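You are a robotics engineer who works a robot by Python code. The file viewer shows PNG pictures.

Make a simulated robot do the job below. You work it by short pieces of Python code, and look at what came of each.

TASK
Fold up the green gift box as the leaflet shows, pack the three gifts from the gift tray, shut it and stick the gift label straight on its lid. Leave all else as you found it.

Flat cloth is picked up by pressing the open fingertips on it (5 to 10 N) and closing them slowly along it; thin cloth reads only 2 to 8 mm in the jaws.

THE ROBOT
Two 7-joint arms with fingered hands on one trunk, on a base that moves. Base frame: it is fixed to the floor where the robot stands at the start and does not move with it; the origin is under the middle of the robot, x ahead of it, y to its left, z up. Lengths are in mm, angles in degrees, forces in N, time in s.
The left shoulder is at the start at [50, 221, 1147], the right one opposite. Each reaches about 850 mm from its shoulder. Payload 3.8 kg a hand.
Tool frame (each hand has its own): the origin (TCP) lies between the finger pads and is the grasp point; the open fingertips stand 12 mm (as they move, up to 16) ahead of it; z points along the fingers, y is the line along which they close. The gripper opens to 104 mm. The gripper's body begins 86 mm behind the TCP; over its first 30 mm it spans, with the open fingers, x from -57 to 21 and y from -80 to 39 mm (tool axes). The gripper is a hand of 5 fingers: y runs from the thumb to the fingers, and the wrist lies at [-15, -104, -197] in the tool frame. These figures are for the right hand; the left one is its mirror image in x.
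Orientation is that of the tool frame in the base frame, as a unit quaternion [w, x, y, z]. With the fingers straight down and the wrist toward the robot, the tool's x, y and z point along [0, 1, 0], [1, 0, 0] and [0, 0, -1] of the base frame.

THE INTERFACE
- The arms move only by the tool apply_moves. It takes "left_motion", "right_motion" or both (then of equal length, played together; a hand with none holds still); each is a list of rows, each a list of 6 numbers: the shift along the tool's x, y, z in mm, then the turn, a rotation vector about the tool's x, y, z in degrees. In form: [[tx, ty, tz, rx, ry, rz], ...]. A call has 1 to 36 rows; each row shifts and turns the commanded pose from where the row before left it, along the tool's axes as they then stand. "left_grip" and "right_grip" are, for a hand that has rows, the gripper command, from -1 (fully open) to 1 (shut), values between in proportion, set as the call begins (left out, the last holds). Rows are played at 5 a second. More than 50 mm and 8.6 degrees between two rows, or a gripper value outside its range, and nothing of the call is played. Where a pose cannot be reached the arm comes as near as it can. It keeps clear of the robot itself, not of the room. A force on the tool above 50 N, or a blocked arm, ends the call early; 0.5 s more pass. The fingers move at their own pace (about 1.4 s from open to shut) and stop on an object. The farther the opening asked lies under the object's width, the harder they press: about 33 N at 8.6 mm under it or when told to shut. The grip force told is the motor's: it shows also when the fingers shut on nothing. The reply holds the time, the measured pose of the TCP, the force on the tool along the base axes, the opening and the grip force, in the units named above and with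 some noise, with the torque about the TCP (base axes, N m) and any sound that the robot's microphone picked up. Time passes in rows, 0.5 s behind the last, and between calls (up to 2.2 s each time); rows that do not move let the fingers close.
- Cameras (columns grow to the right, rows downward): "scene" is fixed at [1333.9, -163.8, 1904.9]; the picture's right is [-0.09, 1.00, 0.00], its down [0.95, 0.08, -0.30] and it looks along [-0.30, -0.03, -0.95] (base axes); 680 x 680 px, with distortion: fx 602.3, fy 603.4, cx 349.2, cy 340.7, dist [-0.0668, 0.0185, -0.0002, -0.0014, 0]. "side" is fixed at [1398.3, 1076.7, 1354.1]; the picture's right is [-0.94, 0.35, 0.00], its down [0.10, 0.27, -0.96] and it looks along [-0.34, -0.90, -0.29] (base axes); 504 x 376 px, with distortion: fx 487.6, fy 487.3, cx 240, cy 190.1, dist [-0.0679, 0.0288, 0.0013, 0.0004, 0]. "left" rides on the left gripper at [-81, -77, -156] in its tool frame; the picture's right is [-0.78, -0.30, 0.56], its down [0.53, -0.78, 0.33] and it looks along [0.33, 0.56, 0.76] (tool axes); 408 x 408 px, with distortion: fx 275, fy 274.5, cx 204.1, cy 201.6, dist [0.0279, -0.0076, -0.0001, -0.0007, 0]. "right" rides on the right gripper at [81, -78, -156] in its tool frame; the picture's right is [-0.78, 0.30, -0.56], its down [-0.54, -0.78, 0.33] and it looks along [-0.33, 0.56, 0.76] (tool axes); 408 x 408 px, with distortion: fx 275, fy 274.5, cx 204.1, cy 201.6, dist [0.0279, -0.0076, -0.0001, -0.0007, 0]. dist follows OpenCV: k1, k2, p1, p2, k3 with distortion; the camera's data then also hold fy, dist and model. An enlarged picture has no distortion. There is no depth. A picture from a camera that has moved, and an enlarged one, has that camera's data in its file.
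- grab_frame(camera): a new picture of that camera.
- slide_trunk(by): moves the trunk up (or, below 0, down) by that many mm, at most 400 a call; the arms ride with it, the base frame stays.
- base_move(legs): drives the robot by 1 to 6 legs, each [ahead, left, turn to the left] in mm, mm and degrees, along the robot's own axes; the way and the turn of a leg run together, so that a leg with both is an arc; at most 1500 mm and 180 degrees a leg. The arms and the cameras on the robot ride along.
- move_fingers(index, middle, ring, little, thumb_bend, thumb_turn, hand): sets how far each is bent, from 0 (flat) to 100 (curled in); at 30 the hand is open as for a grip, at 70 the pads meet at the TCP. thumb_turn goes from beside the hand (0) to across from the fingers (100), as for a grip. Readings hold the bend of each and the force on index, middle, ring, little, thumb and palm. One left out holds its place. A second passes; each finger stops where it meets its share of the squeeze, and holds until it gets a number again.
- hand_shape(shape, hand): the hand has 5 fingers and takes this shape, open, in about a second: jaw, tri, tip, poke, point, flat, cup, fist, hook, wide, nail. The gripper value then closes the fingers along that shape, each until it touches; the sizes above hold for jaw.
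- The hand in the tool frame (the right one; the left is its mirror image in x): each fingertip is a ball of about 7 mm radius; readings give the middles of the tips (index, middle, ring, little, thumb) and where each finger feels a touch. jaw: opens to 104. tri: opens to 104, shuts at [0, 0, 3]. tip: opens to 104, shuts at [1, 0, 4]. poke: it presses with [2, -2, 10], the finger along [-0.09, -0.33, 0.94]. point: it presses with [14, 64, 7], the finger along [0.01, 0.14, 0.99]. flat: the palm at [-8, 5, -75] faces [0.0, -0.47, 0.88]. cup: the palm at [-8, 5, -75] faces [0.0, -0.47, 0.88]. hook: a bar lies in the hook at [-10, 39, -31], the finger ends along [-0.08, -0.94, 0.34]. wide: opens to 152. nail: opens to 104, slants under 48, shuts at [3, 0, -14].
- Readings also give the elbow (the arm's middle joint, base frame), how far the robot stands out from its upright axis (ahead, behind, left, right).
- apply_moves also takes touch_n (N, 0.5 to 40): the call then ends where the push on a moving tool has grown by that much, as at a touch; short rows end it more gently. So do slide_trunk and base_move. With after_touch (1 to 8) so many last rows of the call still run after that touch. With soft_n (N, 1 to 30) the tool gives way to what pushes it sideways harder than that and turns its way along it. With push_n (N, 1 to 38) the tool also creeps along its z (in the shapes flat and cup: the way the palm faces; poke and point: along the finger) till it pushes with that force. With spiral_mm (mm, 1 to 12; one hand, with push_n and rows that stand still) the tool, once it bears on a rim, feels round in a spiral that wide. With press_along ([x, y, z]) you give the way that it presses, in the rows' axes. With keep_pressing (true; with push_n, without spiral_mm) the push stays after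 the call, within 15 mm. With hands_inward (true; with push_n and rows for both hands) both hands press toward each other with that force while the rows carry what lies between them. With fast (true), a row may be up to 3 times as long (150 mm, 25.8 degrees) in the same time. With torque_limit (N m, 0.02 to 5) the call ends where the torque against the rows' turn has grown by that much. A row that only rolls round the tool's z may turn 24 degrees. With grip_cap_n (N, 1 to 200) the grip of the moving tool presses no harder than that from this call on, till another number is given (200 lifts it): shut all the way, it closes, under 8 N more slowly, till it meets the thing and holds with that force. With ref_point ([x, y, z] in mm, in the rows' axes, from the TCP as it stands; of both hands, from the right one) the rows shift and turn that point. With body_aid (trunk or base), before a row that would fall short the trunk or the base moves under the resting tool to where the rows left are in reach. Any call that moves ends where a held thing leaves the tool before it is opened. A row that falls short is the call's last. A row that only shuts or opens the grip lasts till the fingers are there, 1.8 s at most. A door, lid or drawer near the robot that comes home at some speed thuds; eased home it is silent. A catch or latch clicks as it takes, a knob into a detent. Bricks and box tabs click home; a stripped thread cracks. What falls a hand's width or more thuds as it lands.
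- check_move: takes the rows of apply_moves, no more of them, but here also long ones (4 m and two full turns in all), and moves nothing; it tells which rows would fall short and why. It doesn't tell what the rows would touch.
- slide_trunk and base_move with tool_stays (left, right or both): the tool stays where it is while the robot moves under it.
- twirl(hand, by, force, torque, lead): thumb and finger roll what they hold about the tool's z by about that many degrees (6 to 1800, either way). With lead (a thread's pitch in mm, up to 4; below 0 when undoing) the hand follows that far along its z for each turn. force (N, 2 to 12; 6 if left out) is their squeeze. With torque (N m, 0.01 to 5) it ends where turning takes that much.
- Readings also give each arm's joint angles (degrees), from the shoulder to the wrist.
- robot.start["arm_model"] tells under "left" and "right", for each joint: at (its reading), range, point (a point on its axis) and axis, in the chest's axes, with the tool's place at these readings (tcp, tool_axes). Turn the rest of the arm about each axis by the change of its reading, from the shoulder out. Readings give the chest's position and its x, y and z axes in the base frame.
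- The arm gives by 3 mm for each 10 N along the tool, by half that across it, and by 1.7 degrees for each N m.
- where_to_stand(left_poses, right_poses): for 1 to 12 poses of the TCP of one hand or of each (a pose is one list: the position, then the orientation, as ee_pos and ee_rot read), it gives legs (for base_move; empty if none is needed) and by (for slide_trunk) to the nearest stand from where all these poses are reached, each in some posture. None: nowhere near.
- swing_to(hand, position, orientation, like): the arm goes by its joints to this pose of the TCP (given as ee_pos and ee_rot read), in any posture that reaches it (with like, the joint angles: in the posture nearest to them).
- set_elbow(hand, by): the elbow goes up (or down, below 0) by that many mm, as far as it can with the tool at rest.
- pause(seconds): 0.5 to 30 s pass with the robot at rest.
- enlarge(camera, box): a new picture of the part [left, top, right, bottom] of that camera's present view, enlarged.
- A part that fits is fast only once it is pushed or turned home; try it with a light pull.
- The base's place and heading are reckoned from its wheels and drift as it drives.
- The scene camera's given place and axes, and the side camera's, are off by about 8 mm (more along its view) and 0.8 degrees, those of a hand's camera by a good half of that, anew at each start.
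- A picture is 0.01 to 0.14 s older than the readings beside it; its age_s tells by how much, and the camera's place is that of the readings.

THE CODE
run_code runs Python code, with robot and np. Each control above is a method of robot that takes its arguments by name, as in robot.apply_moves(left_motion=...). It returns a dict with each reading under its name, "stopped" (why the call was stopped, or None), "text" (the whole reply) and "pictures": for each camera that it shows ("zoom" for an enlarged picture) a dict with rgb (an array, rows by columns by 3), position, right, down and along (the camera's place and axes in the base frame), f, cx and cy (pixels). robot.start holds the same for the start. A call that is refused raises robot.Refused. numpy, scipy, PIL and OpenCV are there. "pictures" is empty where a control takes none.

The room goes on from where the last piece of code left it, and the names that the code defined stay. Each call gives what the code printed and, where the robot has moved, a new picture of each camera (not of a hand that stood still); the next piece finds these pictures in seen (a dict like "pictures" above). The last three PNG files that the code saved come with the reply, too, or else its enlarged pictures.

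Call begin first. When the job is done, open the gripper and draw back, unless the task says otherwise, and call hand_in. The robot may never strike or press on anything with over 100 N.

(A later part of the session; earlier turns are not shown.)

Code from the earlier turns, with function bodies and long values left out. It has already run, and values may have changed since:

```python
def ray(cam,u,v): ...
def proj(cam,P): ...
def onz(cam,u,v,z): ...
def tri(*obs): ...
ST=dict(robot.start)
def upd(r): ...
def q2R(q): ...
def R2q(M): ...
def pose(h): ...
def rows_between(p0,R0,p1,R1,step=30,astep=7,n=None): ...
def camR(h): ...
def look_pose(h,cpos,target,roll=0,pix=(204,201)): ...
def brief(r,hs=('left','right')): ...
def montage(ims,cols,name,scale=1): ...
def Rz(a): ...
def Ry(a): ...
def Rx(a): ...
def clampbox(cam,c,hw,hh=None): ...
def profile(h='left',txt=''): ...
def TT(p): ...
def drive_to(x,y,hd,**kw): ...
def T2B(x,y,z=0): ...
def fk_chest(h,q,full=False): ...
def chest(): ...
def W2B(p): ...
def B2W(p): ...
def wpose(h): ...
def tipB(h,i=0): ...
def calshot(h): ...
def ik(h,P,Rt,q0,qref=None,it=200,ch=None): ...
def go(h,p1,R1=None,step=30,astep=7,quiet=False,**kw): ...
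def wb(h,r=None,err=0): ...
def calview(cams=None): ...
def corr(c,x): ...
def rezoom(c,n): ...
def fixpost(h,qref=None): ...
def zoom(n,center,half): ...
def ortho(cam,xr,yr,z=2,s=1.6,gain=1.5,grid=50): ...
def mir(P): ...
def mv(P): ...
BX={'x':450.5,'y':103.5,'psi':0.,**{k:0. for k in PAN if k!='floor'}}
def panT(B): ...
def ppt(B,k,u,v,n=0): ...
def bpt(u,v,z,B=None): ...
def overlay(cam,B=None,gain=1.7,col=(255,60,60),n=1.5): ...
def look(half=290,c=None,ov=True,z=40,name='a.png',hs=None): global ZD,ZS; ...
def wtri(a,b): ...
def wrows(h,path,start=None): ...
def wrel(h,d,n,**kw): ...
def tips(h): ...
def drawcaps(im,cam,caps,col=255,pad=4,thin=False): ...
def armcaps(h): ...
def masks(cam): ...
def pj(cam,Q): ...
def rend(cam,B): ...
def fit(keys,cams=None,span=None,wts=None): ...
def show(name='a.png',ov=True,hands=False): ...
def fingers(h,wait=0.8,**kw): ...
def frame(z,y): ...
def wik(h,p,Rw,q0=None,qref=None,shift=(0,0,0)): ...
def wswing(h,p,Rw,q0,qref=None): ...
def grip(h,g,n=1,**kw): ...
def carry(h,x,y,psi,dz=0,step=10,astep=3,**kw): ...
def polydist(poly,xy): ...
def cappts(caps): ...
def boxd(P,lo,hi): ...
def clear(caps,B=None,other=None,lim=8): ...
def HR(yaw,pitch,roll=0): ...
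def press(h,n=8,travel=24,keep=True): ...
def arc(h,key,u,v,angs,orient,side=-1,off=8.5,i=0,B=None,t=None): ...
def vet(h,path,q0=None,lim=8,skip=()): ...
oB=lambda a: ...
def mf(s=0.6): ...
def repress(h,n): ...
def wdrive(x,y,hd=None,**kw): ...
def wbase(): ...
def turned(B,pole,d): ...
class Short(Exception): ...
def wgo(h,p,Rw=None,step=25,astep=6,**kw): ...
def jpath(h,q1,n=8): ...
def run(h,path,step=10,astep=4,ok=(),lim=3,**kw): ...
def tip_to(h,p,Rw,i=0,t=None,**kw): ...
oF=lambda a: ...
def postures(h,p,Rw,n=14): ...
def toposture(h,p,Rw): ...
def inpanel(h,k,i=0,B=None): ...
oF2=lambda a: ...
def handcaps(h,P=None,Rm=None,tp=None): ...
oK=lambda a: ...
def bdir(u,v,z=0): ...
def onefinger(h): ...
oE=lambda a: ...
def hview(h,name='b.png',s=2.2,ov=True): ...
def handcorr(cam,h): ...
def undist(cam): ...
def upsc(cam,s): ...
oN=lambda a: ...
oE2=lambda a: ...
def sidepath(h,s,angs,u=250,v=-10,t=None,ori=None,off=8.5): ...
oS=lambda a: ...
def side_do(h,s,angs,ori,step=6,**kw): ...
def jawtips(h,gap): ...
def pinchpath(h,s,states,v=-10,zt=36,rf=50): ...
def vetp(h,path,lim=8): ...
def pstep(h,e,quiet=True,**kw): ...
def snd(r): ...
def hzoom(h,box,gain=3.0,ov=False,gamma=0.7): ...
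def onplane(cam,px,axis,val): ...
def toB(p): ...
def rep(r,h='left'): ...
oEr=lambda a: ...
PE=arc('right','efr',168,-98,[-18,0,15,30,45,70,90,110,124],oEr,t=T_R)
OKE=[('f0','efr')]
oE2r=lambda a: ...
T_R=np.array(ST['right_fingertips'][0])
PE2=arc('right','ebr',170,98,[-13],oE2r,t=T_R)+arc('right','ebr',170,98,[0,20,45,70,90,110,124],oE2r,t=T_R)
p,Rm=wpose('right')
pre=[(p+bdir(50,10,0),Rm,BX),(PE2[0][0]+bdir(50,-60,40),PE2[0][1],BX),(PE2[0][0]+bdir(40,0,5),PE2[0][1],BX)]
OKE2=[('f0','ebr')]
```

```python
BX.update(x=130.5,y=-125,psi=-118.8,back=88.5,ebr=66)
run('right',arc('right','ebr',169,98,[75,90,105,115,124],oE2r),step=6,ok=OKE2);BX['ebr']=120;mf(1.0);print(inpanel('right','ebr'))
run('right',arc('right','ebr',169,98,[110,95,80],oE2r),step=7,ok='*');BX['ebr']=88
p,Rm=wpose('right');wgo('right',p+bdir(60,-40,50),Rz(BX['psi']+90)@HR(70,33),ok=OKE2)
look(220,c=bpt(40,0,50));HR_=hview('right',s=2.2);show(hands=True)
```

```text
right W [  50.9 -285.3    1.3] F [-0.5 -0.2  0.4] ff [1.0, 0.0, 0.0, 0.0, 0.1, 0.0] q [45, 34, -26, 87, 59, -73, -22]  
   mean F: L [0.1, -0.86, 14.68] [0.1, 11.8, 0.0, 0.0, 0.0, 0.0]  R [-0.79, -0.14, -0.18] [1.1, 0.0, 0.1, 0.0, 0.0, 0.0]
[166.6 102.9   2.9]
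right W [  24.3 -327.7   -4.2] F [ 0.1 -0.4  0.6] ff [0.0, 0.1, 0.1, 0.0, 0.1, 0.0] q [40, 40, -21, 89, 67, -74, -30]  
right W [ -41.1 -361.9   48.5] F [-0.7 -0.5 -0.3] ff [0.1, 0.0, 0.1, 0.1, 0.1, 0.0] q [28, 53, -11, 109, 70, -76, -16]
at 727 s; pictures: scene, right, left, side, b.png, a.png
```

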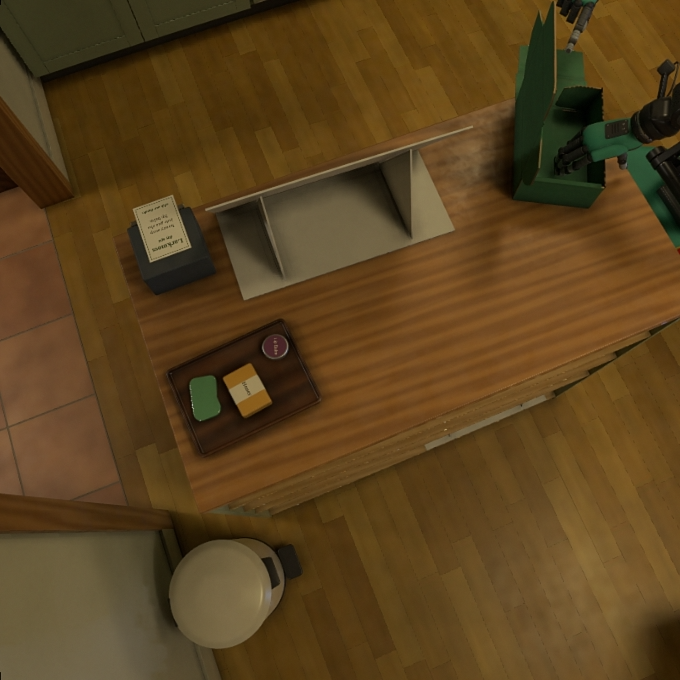

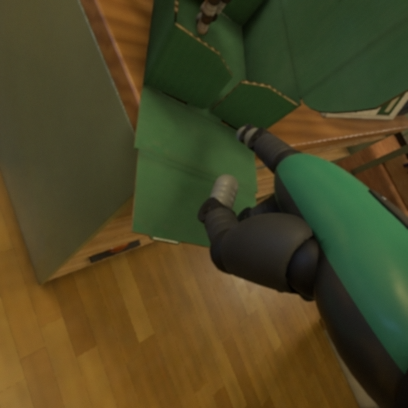

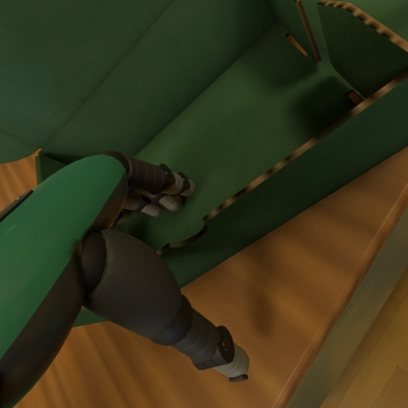

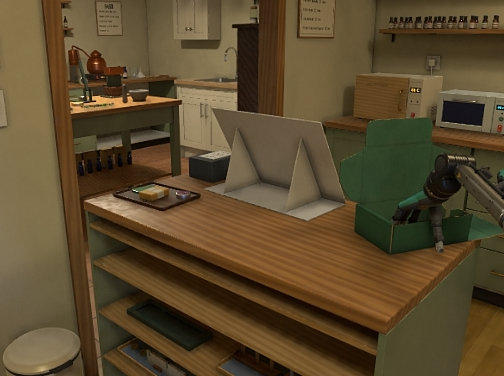

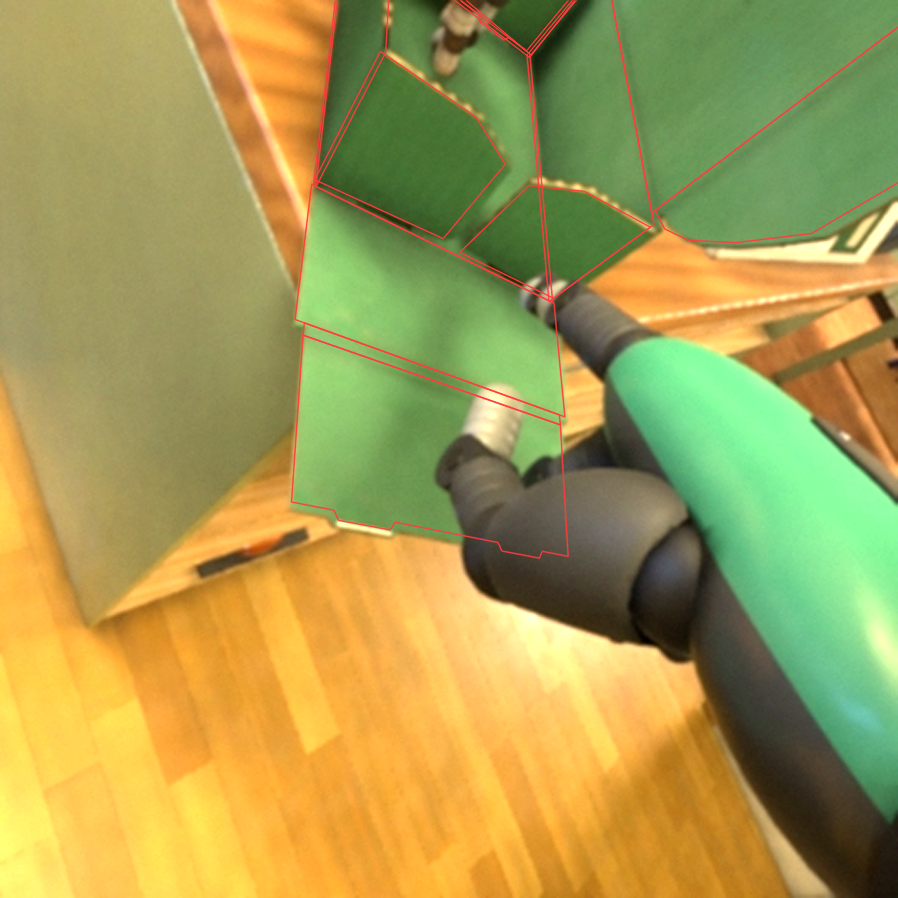

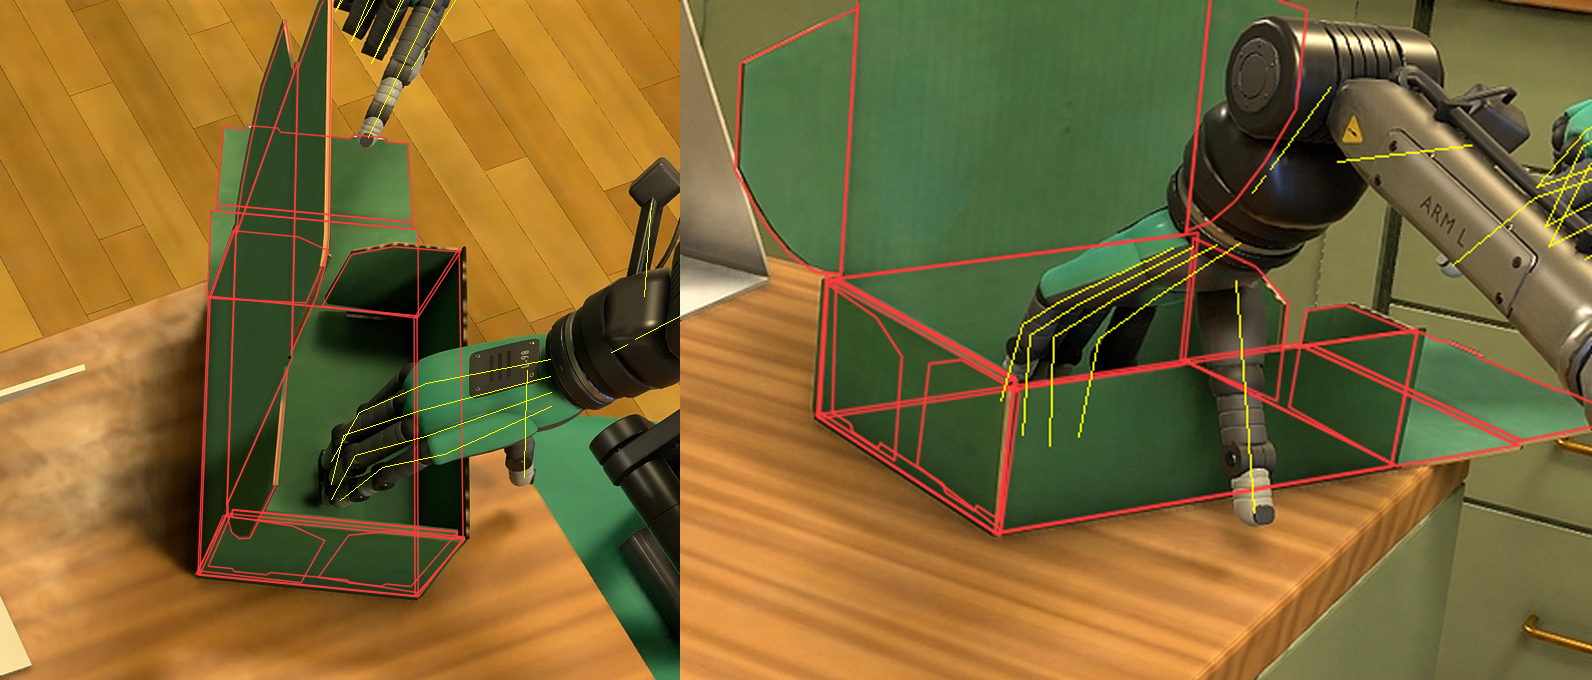

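```python
oSr=lambda a:HR(75,np.interp(a,[0,40,90,140,195],[-2,0,5,30,58]),0)
T_R=np.array(ST['right_fingertips'][0])
PS=sidepath('right','r',[-10,0,20,45,70,90,115,140,165,195],t=T_R,ori=oSr)
PS[0]=(PS[0][0],PS[0][1],BX)
p,Rm=wpose('right')
pre=[([-90,-440,20],Rm,BX),(PS[0][0]+bdir(70,0,0),PS[0][1],BX)]
vet('right',pre+PS,lim=10);print(ST['right_elbow'],ST['right_joint angles'])
run('right',[([-90,-440,20],Rm),(PS[0][0]+bdir(70,0,0),PS[0][1]),PS[0]],step=20,astep=6)
OKS=[('f0','ir')]
P=sidepath('right','r',[0,10,20,32,45,60],t=T_R,ori=oSr);P[0]=(P[0][0],P[0][1],BX)
run('right',P,step=7,ok=OKS);BX['sr']=60;mf()
look(220,c=bpt(40,0,50));HL=hview('left',s=2);show(hands=True)
```

```text
0 [-90, -440, 20] [4, 53, 13, 111, 76, -76, -29]  {}
1 [ -66.3 -450.2 -107.3] [4, 24, 25, 80, 96, -73, -87]  {}
2 [ -32.6 -388.9 -107.3] [6, 23, 16, 83, 94, -63, -83]  {}
3 [ -34.3 -392.   -83.8] [5, 24, 17, 87, 94, -64, -79]  {'f0d-ir': -4}
4 [ -32.7 -388.3  -35.6] [5, 27, 17, 95, 92, -64, -69]  {'f0d-ir': 0}
5 [ -20.3 -364.7   17.7] [8, 33, 13, 102, 89, -61, -56]  {'f0d-ir': 0}
6 [   0.5 -325.2   55.4] [15, 41, 1, 105, 86, -54, -42]  {'f0d-ir': 0}
7 [  21.  -286.7   68.9] [26, 46, -13, 104, 82, -48, -32]  {'f0d-ir': 0}
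8 [  24.  -274.1   84.4] [42, 49, -26, 102, 75, -59, -18]  {'f0d-ir': 0}
9 [  28.3 -261.3   92.1] [55, 43, -35, 96, 70, -73, -12]  {'f0d-ir': 0}
10 [  32.4 -251.3   93.7] [65, 35, -41, 87, 66, -87, -10]  {'f0d-ir': 0}
11 [  35.6 -245.9   90.7] [74, 25, -47, 72, 61, -99, -12]  {'f0d-ir': -1}
[-25.3, 458.7, 1009.9] [27.6, 52.7, -10.6, 109.2, 70.2, -75.5, -16.0]
right W [ -31.2 -387.6 -108.4] F [-0.5 -0.2  0.1] ff [0.0, 0.2, 0.0, 0.0, 0.0, 0.0] q [5, 27, 11, 82, 100, -59, -83]  
right W [  -9.9 -342.3   42.3] F [-0.5 -0.7  0.2] ff [0.9, 0.0, 0.0, 0.1, 0.1, 0.0] q [10, 39, 6, 105, 88, -56, -48]  
   mean F: L [0.22, 0.44, 12.73] [0.0, 17.0, 0.0, 0.0, 0.0, 0.1]  R [-0.37, -0.45, -0.29] [0.7, 0.0, 0.0, 0.1, 0.1, 0.0]
at 738 s; pictures: scene, right, side, b.png, a.png
```

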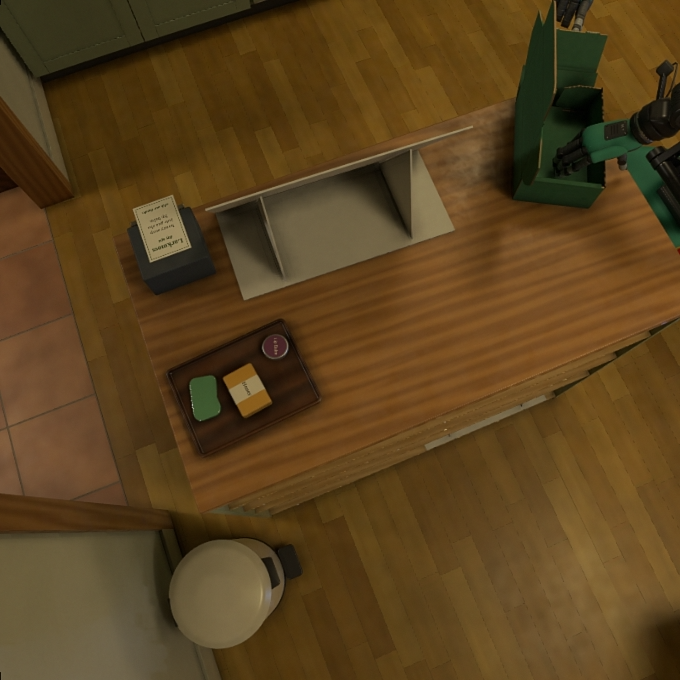

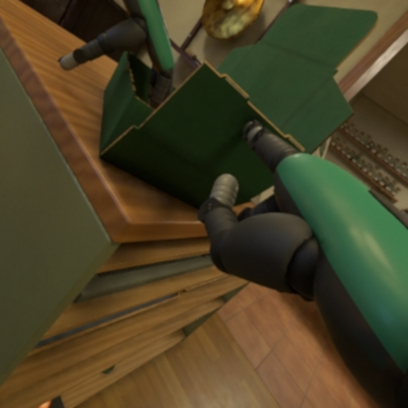

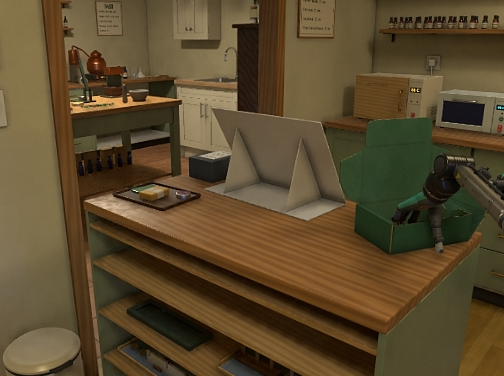

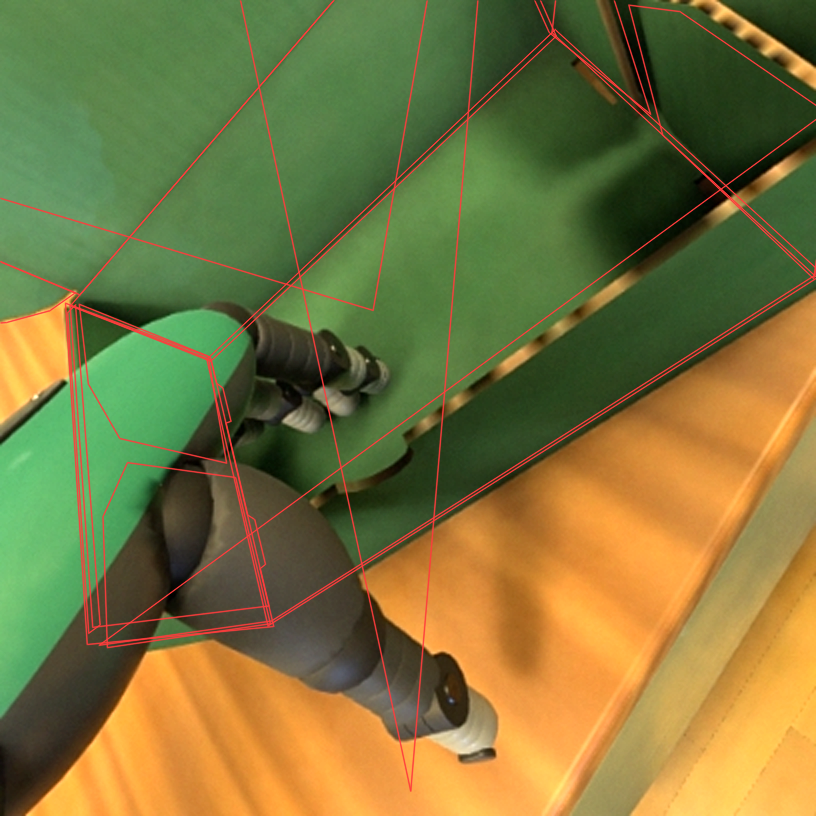

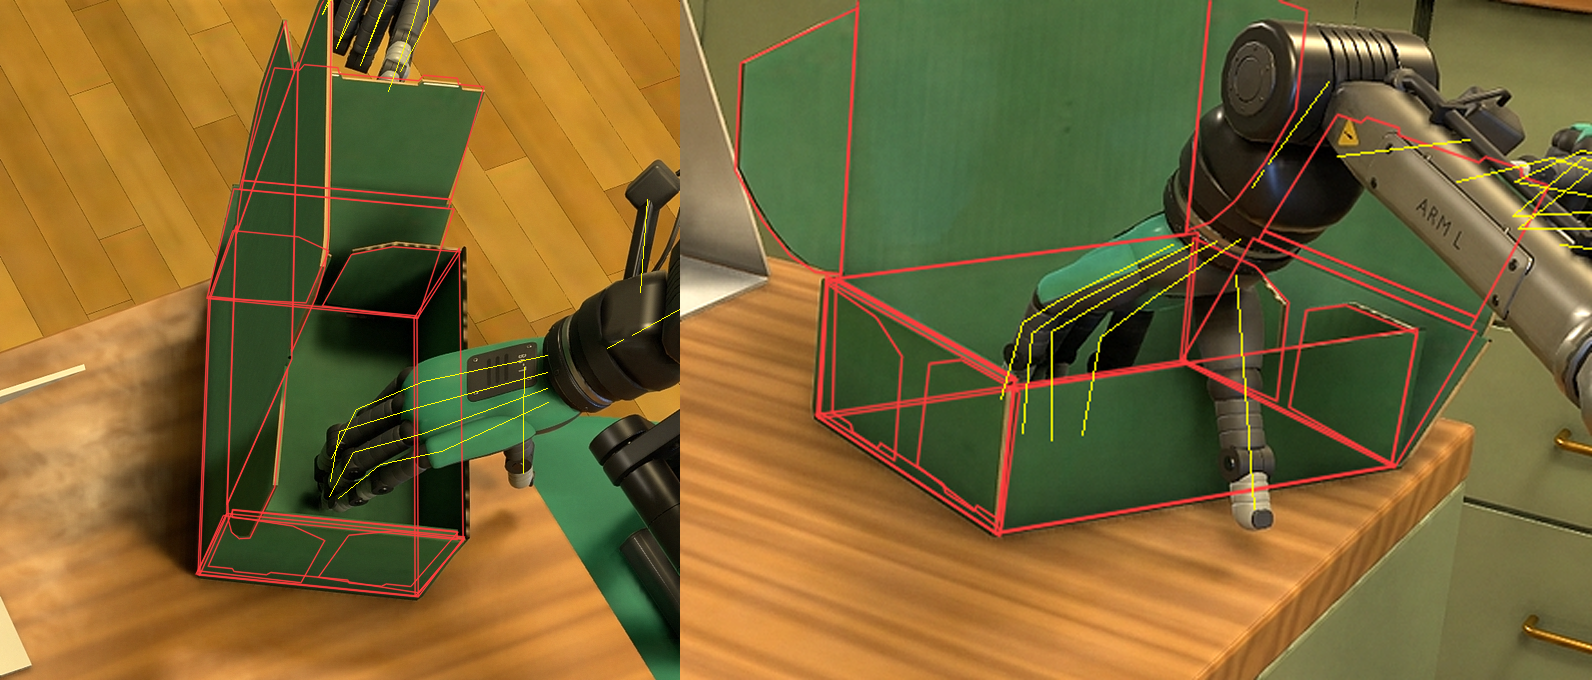

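```python
side_do('right','r',[70,80,90],oSr,t=T_R)
side_do('right','r',[100,110],oSr,u=248)
side_do('right','r',[120,135],oSr,u=248)
look(220,c=bpt(40,0,50));HR_=hview('right',s=2,ov=False);show(hands=True)
```

```text
right W [  21.8 -284.    69.8] F [ 0.7 -0.5  0.2] ff [0.6, 0.0, 0.0, 0.0, 0.0, 0.0] q [24, 38, -6, 104, 76, -56, -34]  
   mean F: L [-0.28, -1.33, 13.06] [0.1, 16.6, 0.0, 0.1, 0.0, 0.0]  R [-0.1, -1.18, -0.17] [0.6, 0.0, 0.1, 0.1, 0.1, 0.0]
right W [  25.3 -281.6   74.6] F [-0.4 -0.6  0.1] ff [1.0, 0.0, 0.0, 0.0, 0.1, 0.0] q [34, 39, -13, 102, 70, -65, -24]  
   mean F: L [-0.45, 0.69, 12.24] [2.8, 8.1, 0.0, 0.1, 0.0, 0.1]  R [-0.56, -0.92, 0.87] [1.6, 0.1, 0.1, 0.0, 0.1, 0.1]
right W [  28.6 -264.1   95.1] F [-0.3 -1.3  0.5] ff [1.5, 0.0, 0.1, 0.0, 0.1, 0.0] q [48, 36, -23, 98, 64, -78, -15]  
   mean F: L [-0.33, -1.28, 15.78] [0.1, 12.1, 0.0, 0.1, 0.1, 0.1]  R [-1.05, -0.64, 0.59] [1.0, 0.0, 0.1, 0.1, 0.1, 0.1]
at 746 s; pictures: scene, right, side, b.png, a.png
```

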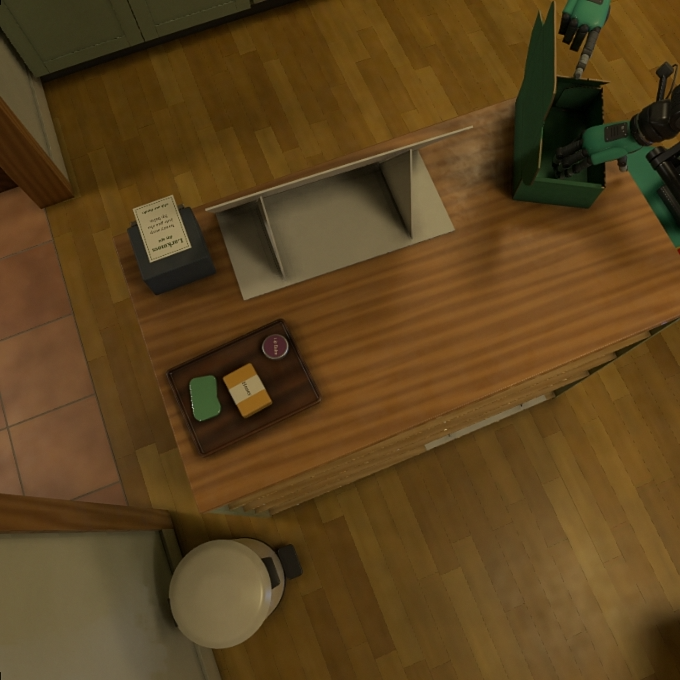

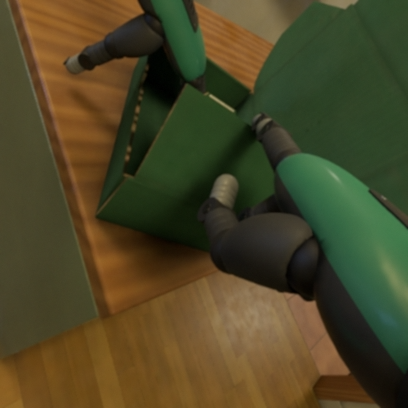

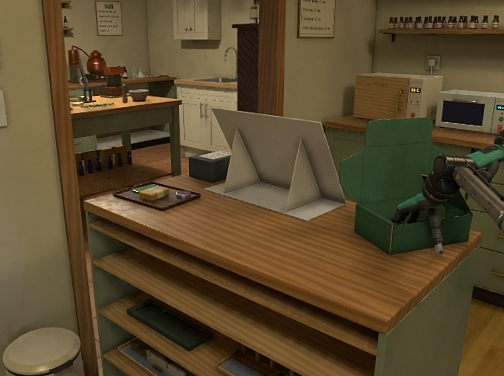

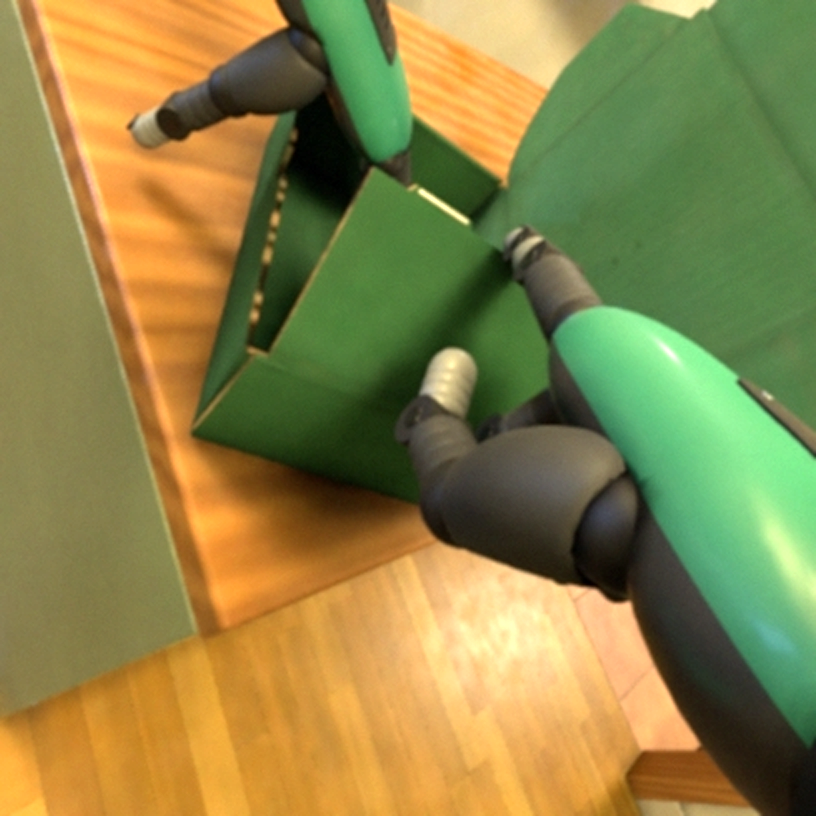

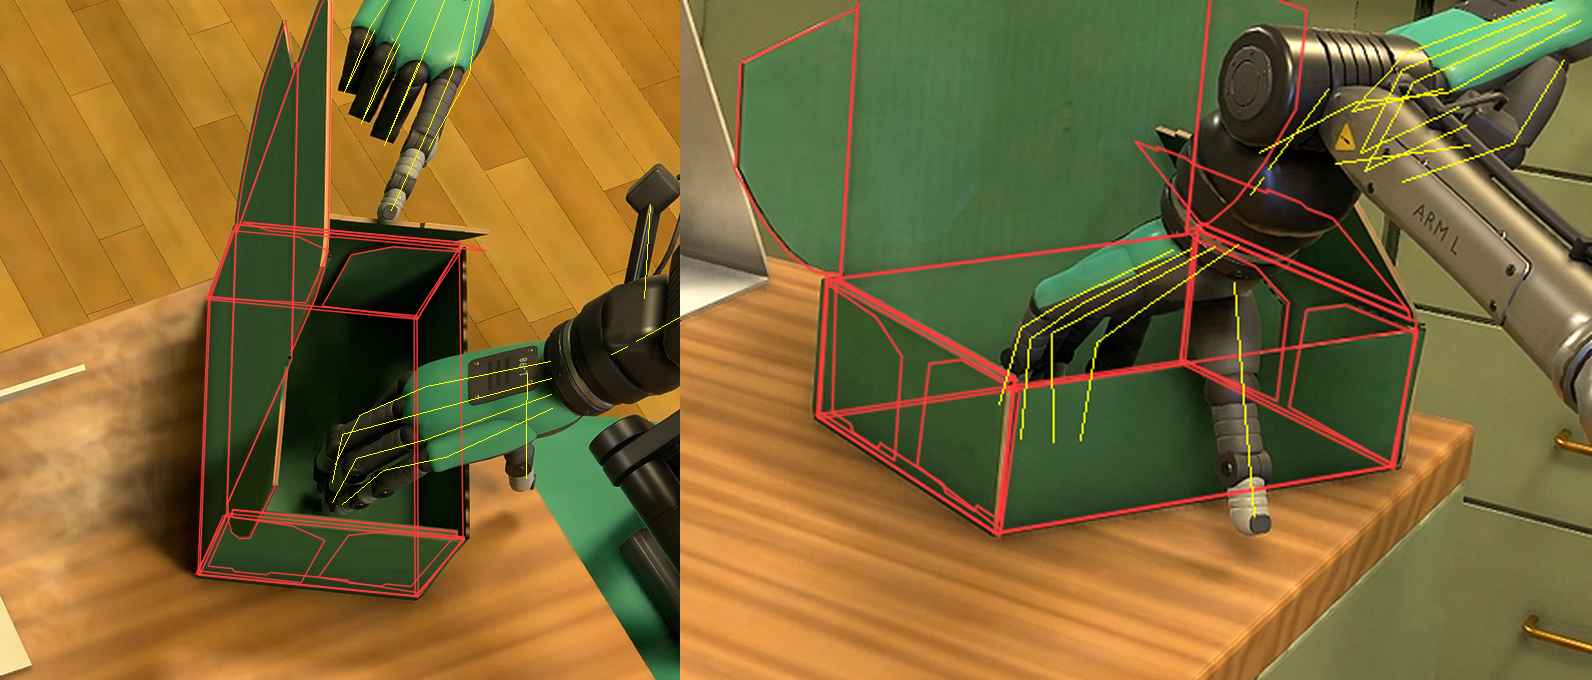

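```python
side_do('right','r',[150,165],oSr,u=245)
side_do('right','r',[180,195],oSr,u=245)
HL=hview('left','c.png',s=1.9,ov=False)
P=sidepath('right','r',[180,160,140],ori=lambda a:HR(75,np.interp(a,[140,195],[40,58]),0),u=246)
run('right',P,step=7,ok='*');mf()
p,Rm=wpose('right');wgo('right',p+bdir(40,-10,50),ok='*',step=12);mf()
BX.update(sr=70,tr=28,ir=28)
HR_=hview('right','b.png',s=1.9)
look(200,c=bpt(60,0,60));show(hands=True)
```

```text
right W [  21.1 -261.    82.9] F [1.7 0.  2.9] ff [2.1, 0.0, 0.0, 0.1, 0.2, 0.0] q [58, 32, -32, 90, 59, -91, -12]  
   mean F: L [0.25, -0.36, 13.25] [3.6, 7.5, 0.1, 0.1, 0.0, 0.0]  R [-0.02, -0.12, 1.75] [1.7, 0.0, 0.0, 0.0, 0.1, 0.0]
right W [  30.6 -257.3   89.6] F [-0.   0.6  4. ] ff [3.7, 0.1, 0.0, 0.0, 4.5, 0.0] q [70, 24, -40, 74, 56, -102, -14]  
   mean F: L [0.21, -0.52, 14.64] [2.8, 8.5, 0.0, 0.0, 0.0, 0.0]  R [0.38, 0.24, 2.1] [0.7, 0.0, 0.0, 0.1, 1.7, 0.0]
right W [  29.6 -257.9  100.2] F [-0.5 -0.3  1.1] ff [0.0, 0.0, 0.0, 0.0, 0.4, 0.0] q [63, 30, -33, 86, 60, -95, -13] STOP stopped in row 6 (right hand): the held thing left the tool; the commanded pose is now the measured one ERR 14
   mean F: L [0.07, -1.72, 15.03] [0.1, 16.8, 0.0, 0.1, 0.0, 0.1]  R [0.13, 0.05, -0.27] [0.1, 0.1, 0.0, 0.0, 0.3, 0.1]
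right W [   0.3 -291.   152.6] F [ 0.7  0.2 -0.8] ff [0.0, 0.0, 0.1, 0.0, 0.0, 0.0] q [64, 35, -28, 93, 64, -102, -11]  
   mean F: L [-0.09, -1.45, 15.25] [0.1, 17.0, 0.0, 0.0, 0.0, 0.1]  R [-0.22, -0.11, -0.1] [0.1, 0.1, 0.1, 0.0, 0.0, 0.1]
at 756 s; pictures: scene, right, left, side, c.png, b.png, a.png
```

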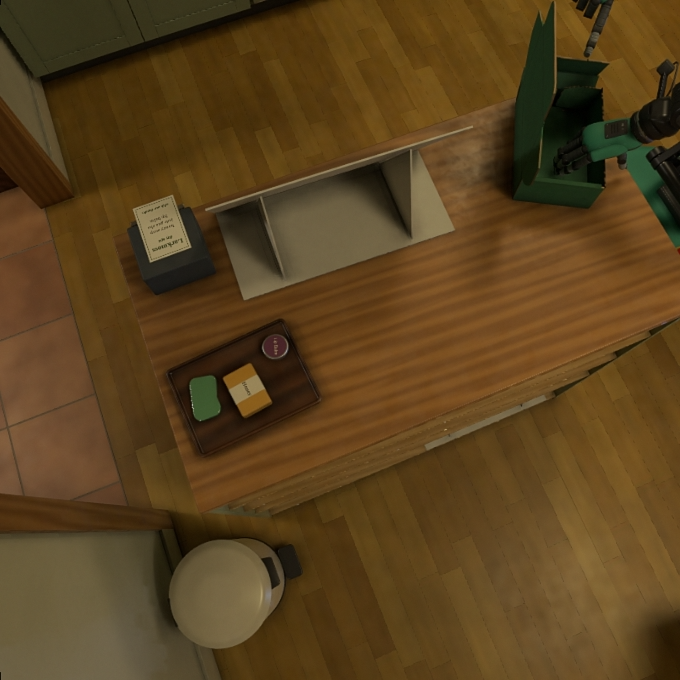

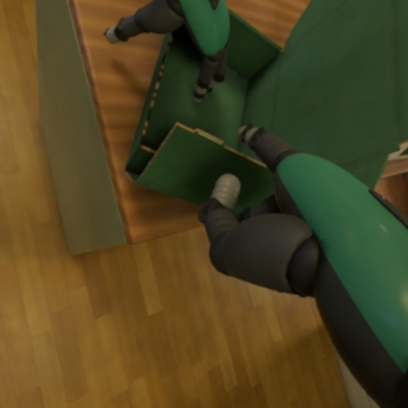

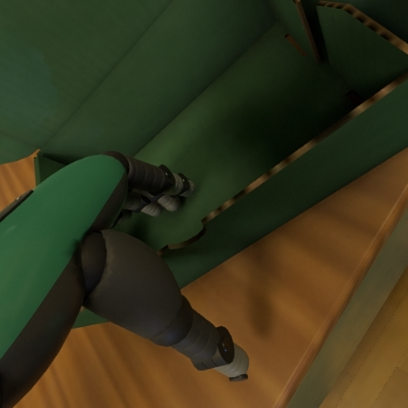

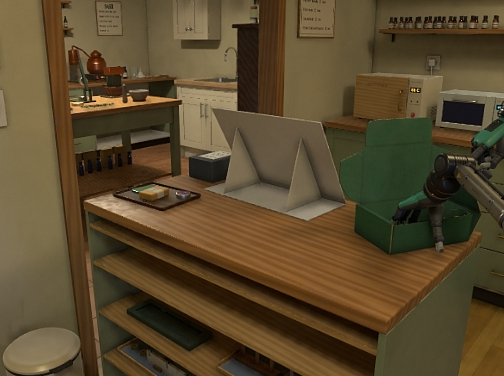

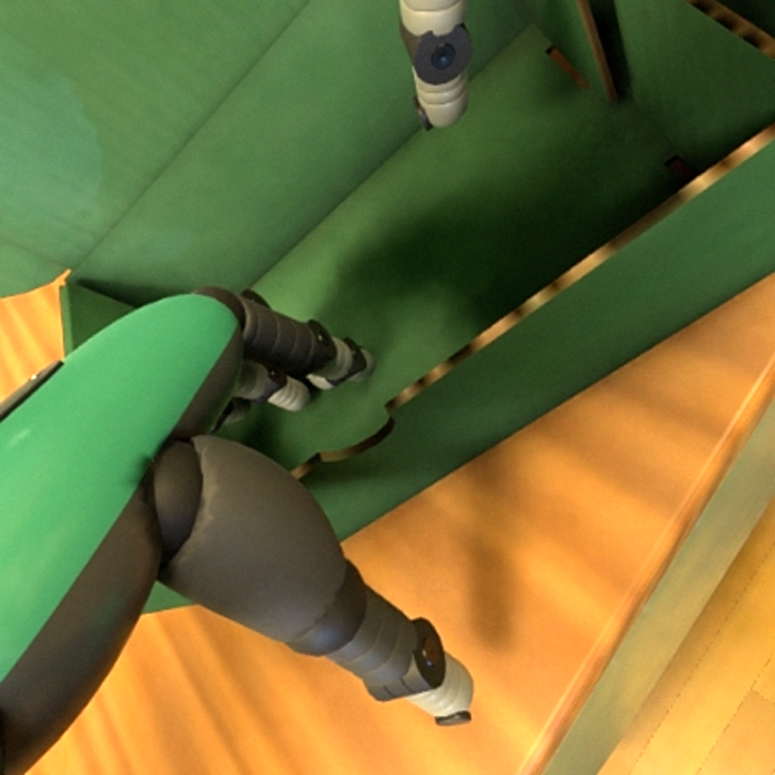

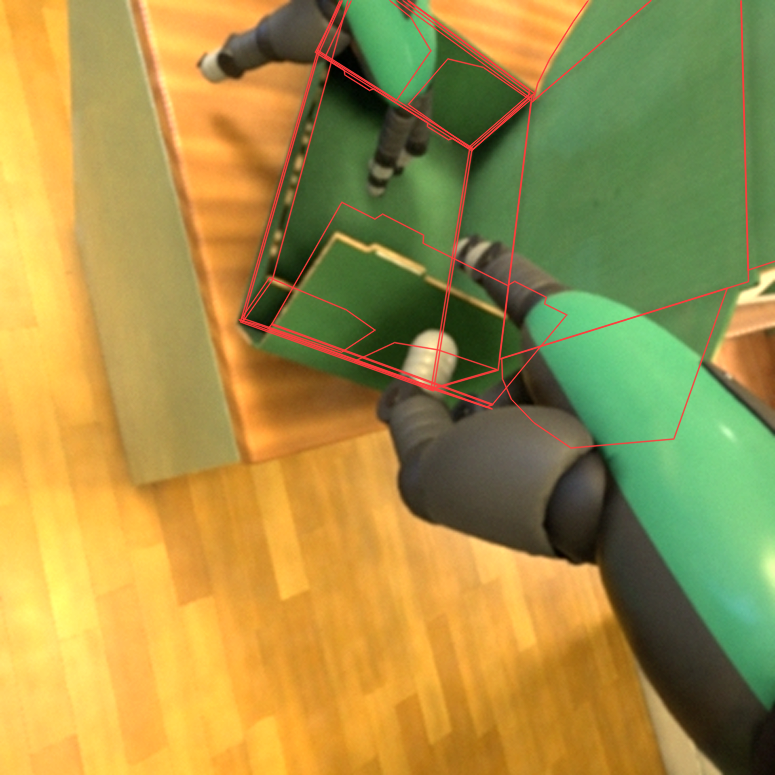

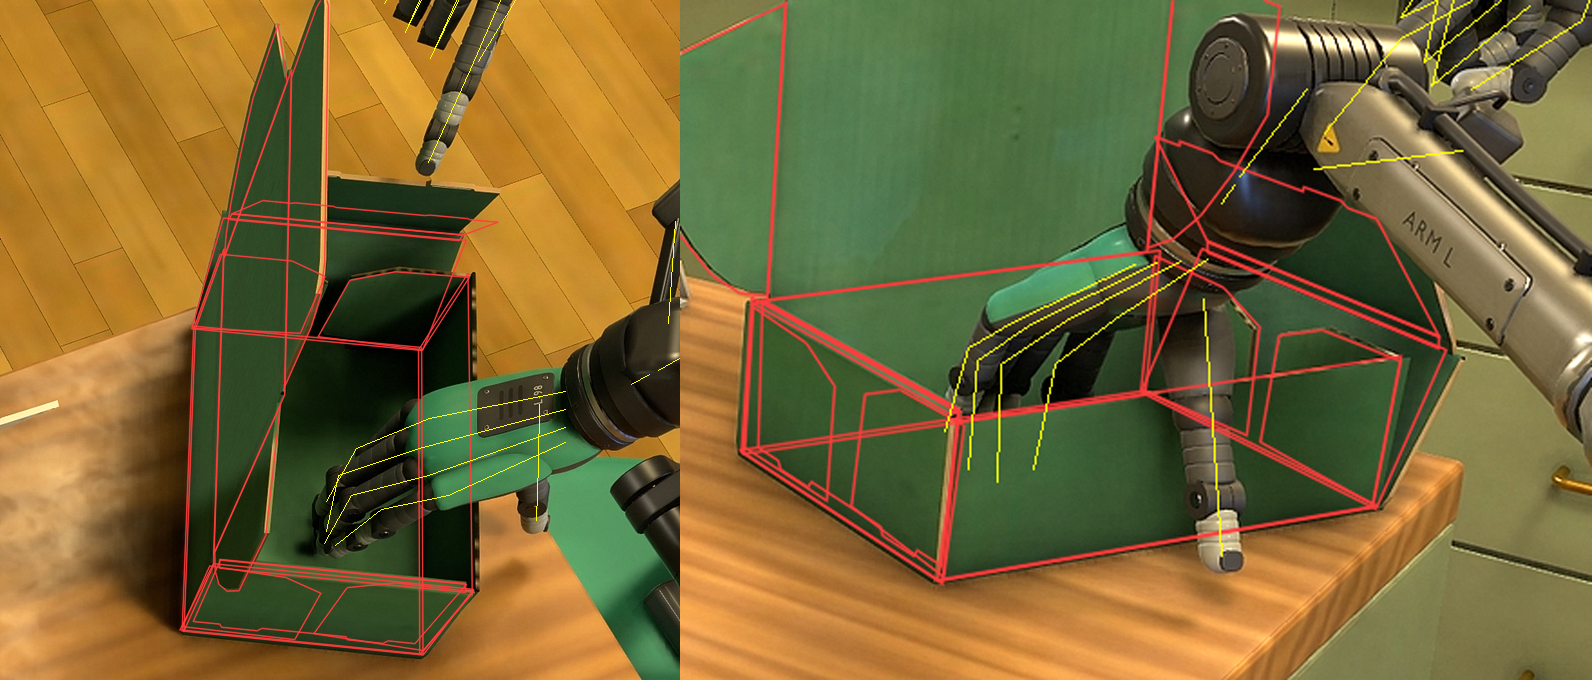

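```python
from scipy.optimize import least_squares
def res(x):
    B=dict(BX,sr=x[0],tr=x[1]/2,ir=x[1]/2)
    a=ppt(B,'ir',266.5,-68.5);b=ppt(B,'sr',189.5,-75.5)
    return np.r_[(proj(HR_,W2B(a))[0]-[336,235])/2,(proj(HR_,W2B(b))[0]-[252,345])/2,proj(ZS,W2B(a))[0]-[499,189],(proj(ZD,W2B(b))[0]*912/ZD['rgb'].shape[1]-[1463-680,357])/2]
s=least_squares(res,[65,45]);print(s.x,s.fun)
BX.update(sr=s.x[0],tr=s.x[1]/2,ir=s.x[1]/2)
print(ST['right_fingertips'],ST['right_bend'])
PP=pinchpath('right','r',[(s.x[0],s.x[1],12),(s.x[0]+3,s.x[1]+2,1),(78,58,0),(86,72,0),(89,90,0),(89,110,0),(89,130,0),(89,150,0)],zt=40,rf=45)
vetp('right',PP)
```

```text
[63.3 53.4] [-0.5  1.6  0.8 -0.3  0.3  0.7 -0.9 -0.8]
[[10.1, 97.1, -24.8], [-8.6, -6.9, -57.2], [-24.6, -10.6, -62.7], [-37.6, -9.9, -66.7], [16.2, 34.4, -33.0]] [0.0, 100.0, 100.0, 100.0, 100.0, 88.0]
0 [  48.7 -253.1   76.3] gap 82 tilt 87 [34, 0, 24, 59, 114, -86, -100]  {}
1 [  55.7 -240.3   77.5] gap 72 tilt 83 [34, 1, 21, 62, 112, -82, -98]  {'thd-sr': -1, 'f1d-ir': 0, 'f2d-ir': 4, 'f0d-ir': 0}
2 [  64.2 -224.8   79.9] gap 71 tilt 70 [32, 6, 12, 71, 105, -72, -88]  {'thd-efr': 8, 'thd-sr': -2, 'f1d-ir': -1, 'f2d-ir': 3, 'f0d-ir': -1}
3 [  71.5 -211.5   75.8] gap 67 tilt 54 [33, 15, 0, 78, 97, -64, -74]  {'thd-efr': 2, 'thd-sr': -2, 'f1d-ir': -1, 'f2d-ir': 3, 'f0d-ir': -1}
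4 [  75.  -205.2   68.6] gap 61 tilt 41 [39, 23, -12, 80, 91, -60, -61]  {'thd-efr': 0, 'thd-ebr': 8, 'thd-sr': -2, 'f1d-ir': -1, 'f2d-ir': 3, 'f0d-ir': -1}
5 [  75.5 -204.2   60.7] gap 53 tilt 29 [45, 28, -22, 80, 85, -61, -50]  {'thd-efr': 0, 'thd-ebr': 8, 'thd-sr': -2, 'f1d-ir': -1, 'f2d-ir': 3, 'f0d-ir': -1}
6 [  74.8 -205.6   53. ] gap 42 tilt 17 [53, 29, -30, 78, 78, -66, -41]  {'thd-efr': 0, 'thd-ebr': 8, 'thd-sr': -2, 'f1d-ir': -1, 'f2d-ir': 2, 'f0d-ir': -1}
7 [  72.9 -209.    46.4] gap 30 tilt 4 [61, 27, -38, 73, 72, -74, -35]  {'thd-efr': 0, 'thd-ebr': 8, 'thd-sr': -2, 'thp-sr': 8, 'thd-tr': 4, 'thp-tr': 8, 'f1d-ir': -1, 'f2d-ir': 2, 'f3d-ir': 8, 'f0d-ir': -1}
at 756 s; pictures: none, as the robot has not moved
```

```python
p,Rm=wpose('right');wgo('right',p+bdir(70,-10,20),Rz(BX['psi']+90)@HR(80,20))
upd(robot.hand_shape(shape='jaw',hand='right'))
PP=pinchpath('right','r',[(63.3,53.4,12)],zt=36,rf=48)
p0_,R0_,_,g0=PP[0];print(g0)
grip('right',float(1-g0/52),grip_cap_n=14)
run('right',[(p0_-R0_@[0,0,90]+[0,0,40],R0_),(p0_-R0_@[0,0,45],R0_),(p0_,R0_)],step=15,astep=6,ok=[('thd','sr'),('f','ir')])
for e in pinchpath('right','r',[(67,56,1),(75,61,0),(82,68,0),(88,82,0),(89,94,0),(89,104,0),(89,113,0),(89,122,0),(89,130,0)],zt=35,rf=49): pstep('right',e)
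HL=hview('left','b.png',s=1.9);look(200,c=bpt(60,0,60));show(hands=True)
```

```text
right W [ -41.2 -348.8  172.7] F [-0.5  0.3 -0.5] ff [0.0, 0.0, 0.0, 0.0, 0.1, 0.0] q [36, 47, 1, 109, 83, -86, -24]  
88.6631400054196
right W [ -39.  -346.7  172.1] F [ 0.7 -0.  -0.2] ff [0.0, 0.1, 0.0, 0.0, 0.0, 0.0] q [36, 47, 1, 109, 82, -86, -24]  
   open 91.0 force 0.0
right W [  46.4 -251.2   77.2] F [ 0.8 -0.3 -1. ] ff [0.0, 0.1, 0.1, 0.0, 0.0, 0.1] q [31, 6, 14, 60, 126, -80, -103]  
wall 67 flap 56 gap 80 open 79.9 [0.0, 0.4, 0.1, 0.0, 0.1, 0.0] F [ 0.1 -1.4  0.1] finger [244.3   1.2 -11.7] thumb [150.   -9.6 -12.5] 
wall 75 flap 61 gap 78 open 79.3 [0.1, 0.4, 0.1, 0.0, 0.1, 0.0] F [0.7 0.1 0.7] finger [245.8   1.7  -5.9] thumb [147.9  -9.8  -7.6] 
right W [  65.9 -221.3   74.1] F [-0.7  0.2  0.7] ff [0.1, 0.4, 0.1, 0.0, 0.1, 0.0] q [31, 16, -1, 72, 116, -64, -88] STOP stopped in row 4 (right hand): the held thing left the tool; the commanded pose is now the measured one ERR 7
wall 82 flap 68 gap 76 open 76.4 [0.1, 0.4, 0.1, 0.0, 0.1, 0.0] F [ 0.2 -0.7  0.7] finger [235.9   0.4 -13.7] thumb [143.6 -10.3 -15.6] stopped in row 4 (right hand): the held thing left the tool; the commanded pose is now the measured one
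wall 88 flap 82 gap 71 open 52.2 [0.1, 1.4, 0.0, 0.0, 3.9, 0.0] F [4.9 1.3 3.6] finger [235.9   1.8  -5.4] thumb [157.3  -9.6  -4.6] 
wall 89 flap 94 gap 66 open 68.7 [1.1, 0.3, 0.0, 0.1, 0.9, 0.0] F [ 1.  -0.3  1. ] finger [248.5   1.3  -6.4] thumb [144.8  -9.6  -6.2] 
wall 89 flap 104 gap 61 open 54.0 [1.7, 0.0, 0.3, 0.0, 2.0, 0.0] F [-0.3 -0.7  0.4] finger [242.8  -0.4  -7.5] thumb [151.7 -11.1  -5.7] 
wall 89 flap 113 gap 56 open 54.9 [0.7, 0.5, 0.7, 0.0, 0.1, 0.1] F [ 0.1 -0.6  1.7] finger [245.2   1.6  -9.3] thumb [149.   -9.8  -8.7] 
wall 89 flap 122 gap 51 open 50.7 [0.6, 1.0, 0.0, 0.0, 0.0, 0.0] F [-0.5 -0.1  1.9] finger [243.5   1.9  -9.7] thumb [151.5  -9.2 -10.2] 
wall 89 flap 130 gap 46 open 41.6 [1.9, 1.0, 0.2, 0.0, 2.8, 0.0] F [1.  1.7 3. ] finger [246.1   1.1  -6.3] thumb [148.1 -10.3  -5. ]
at 778 s; pictures: scene, right, side, b.png, a.png
```

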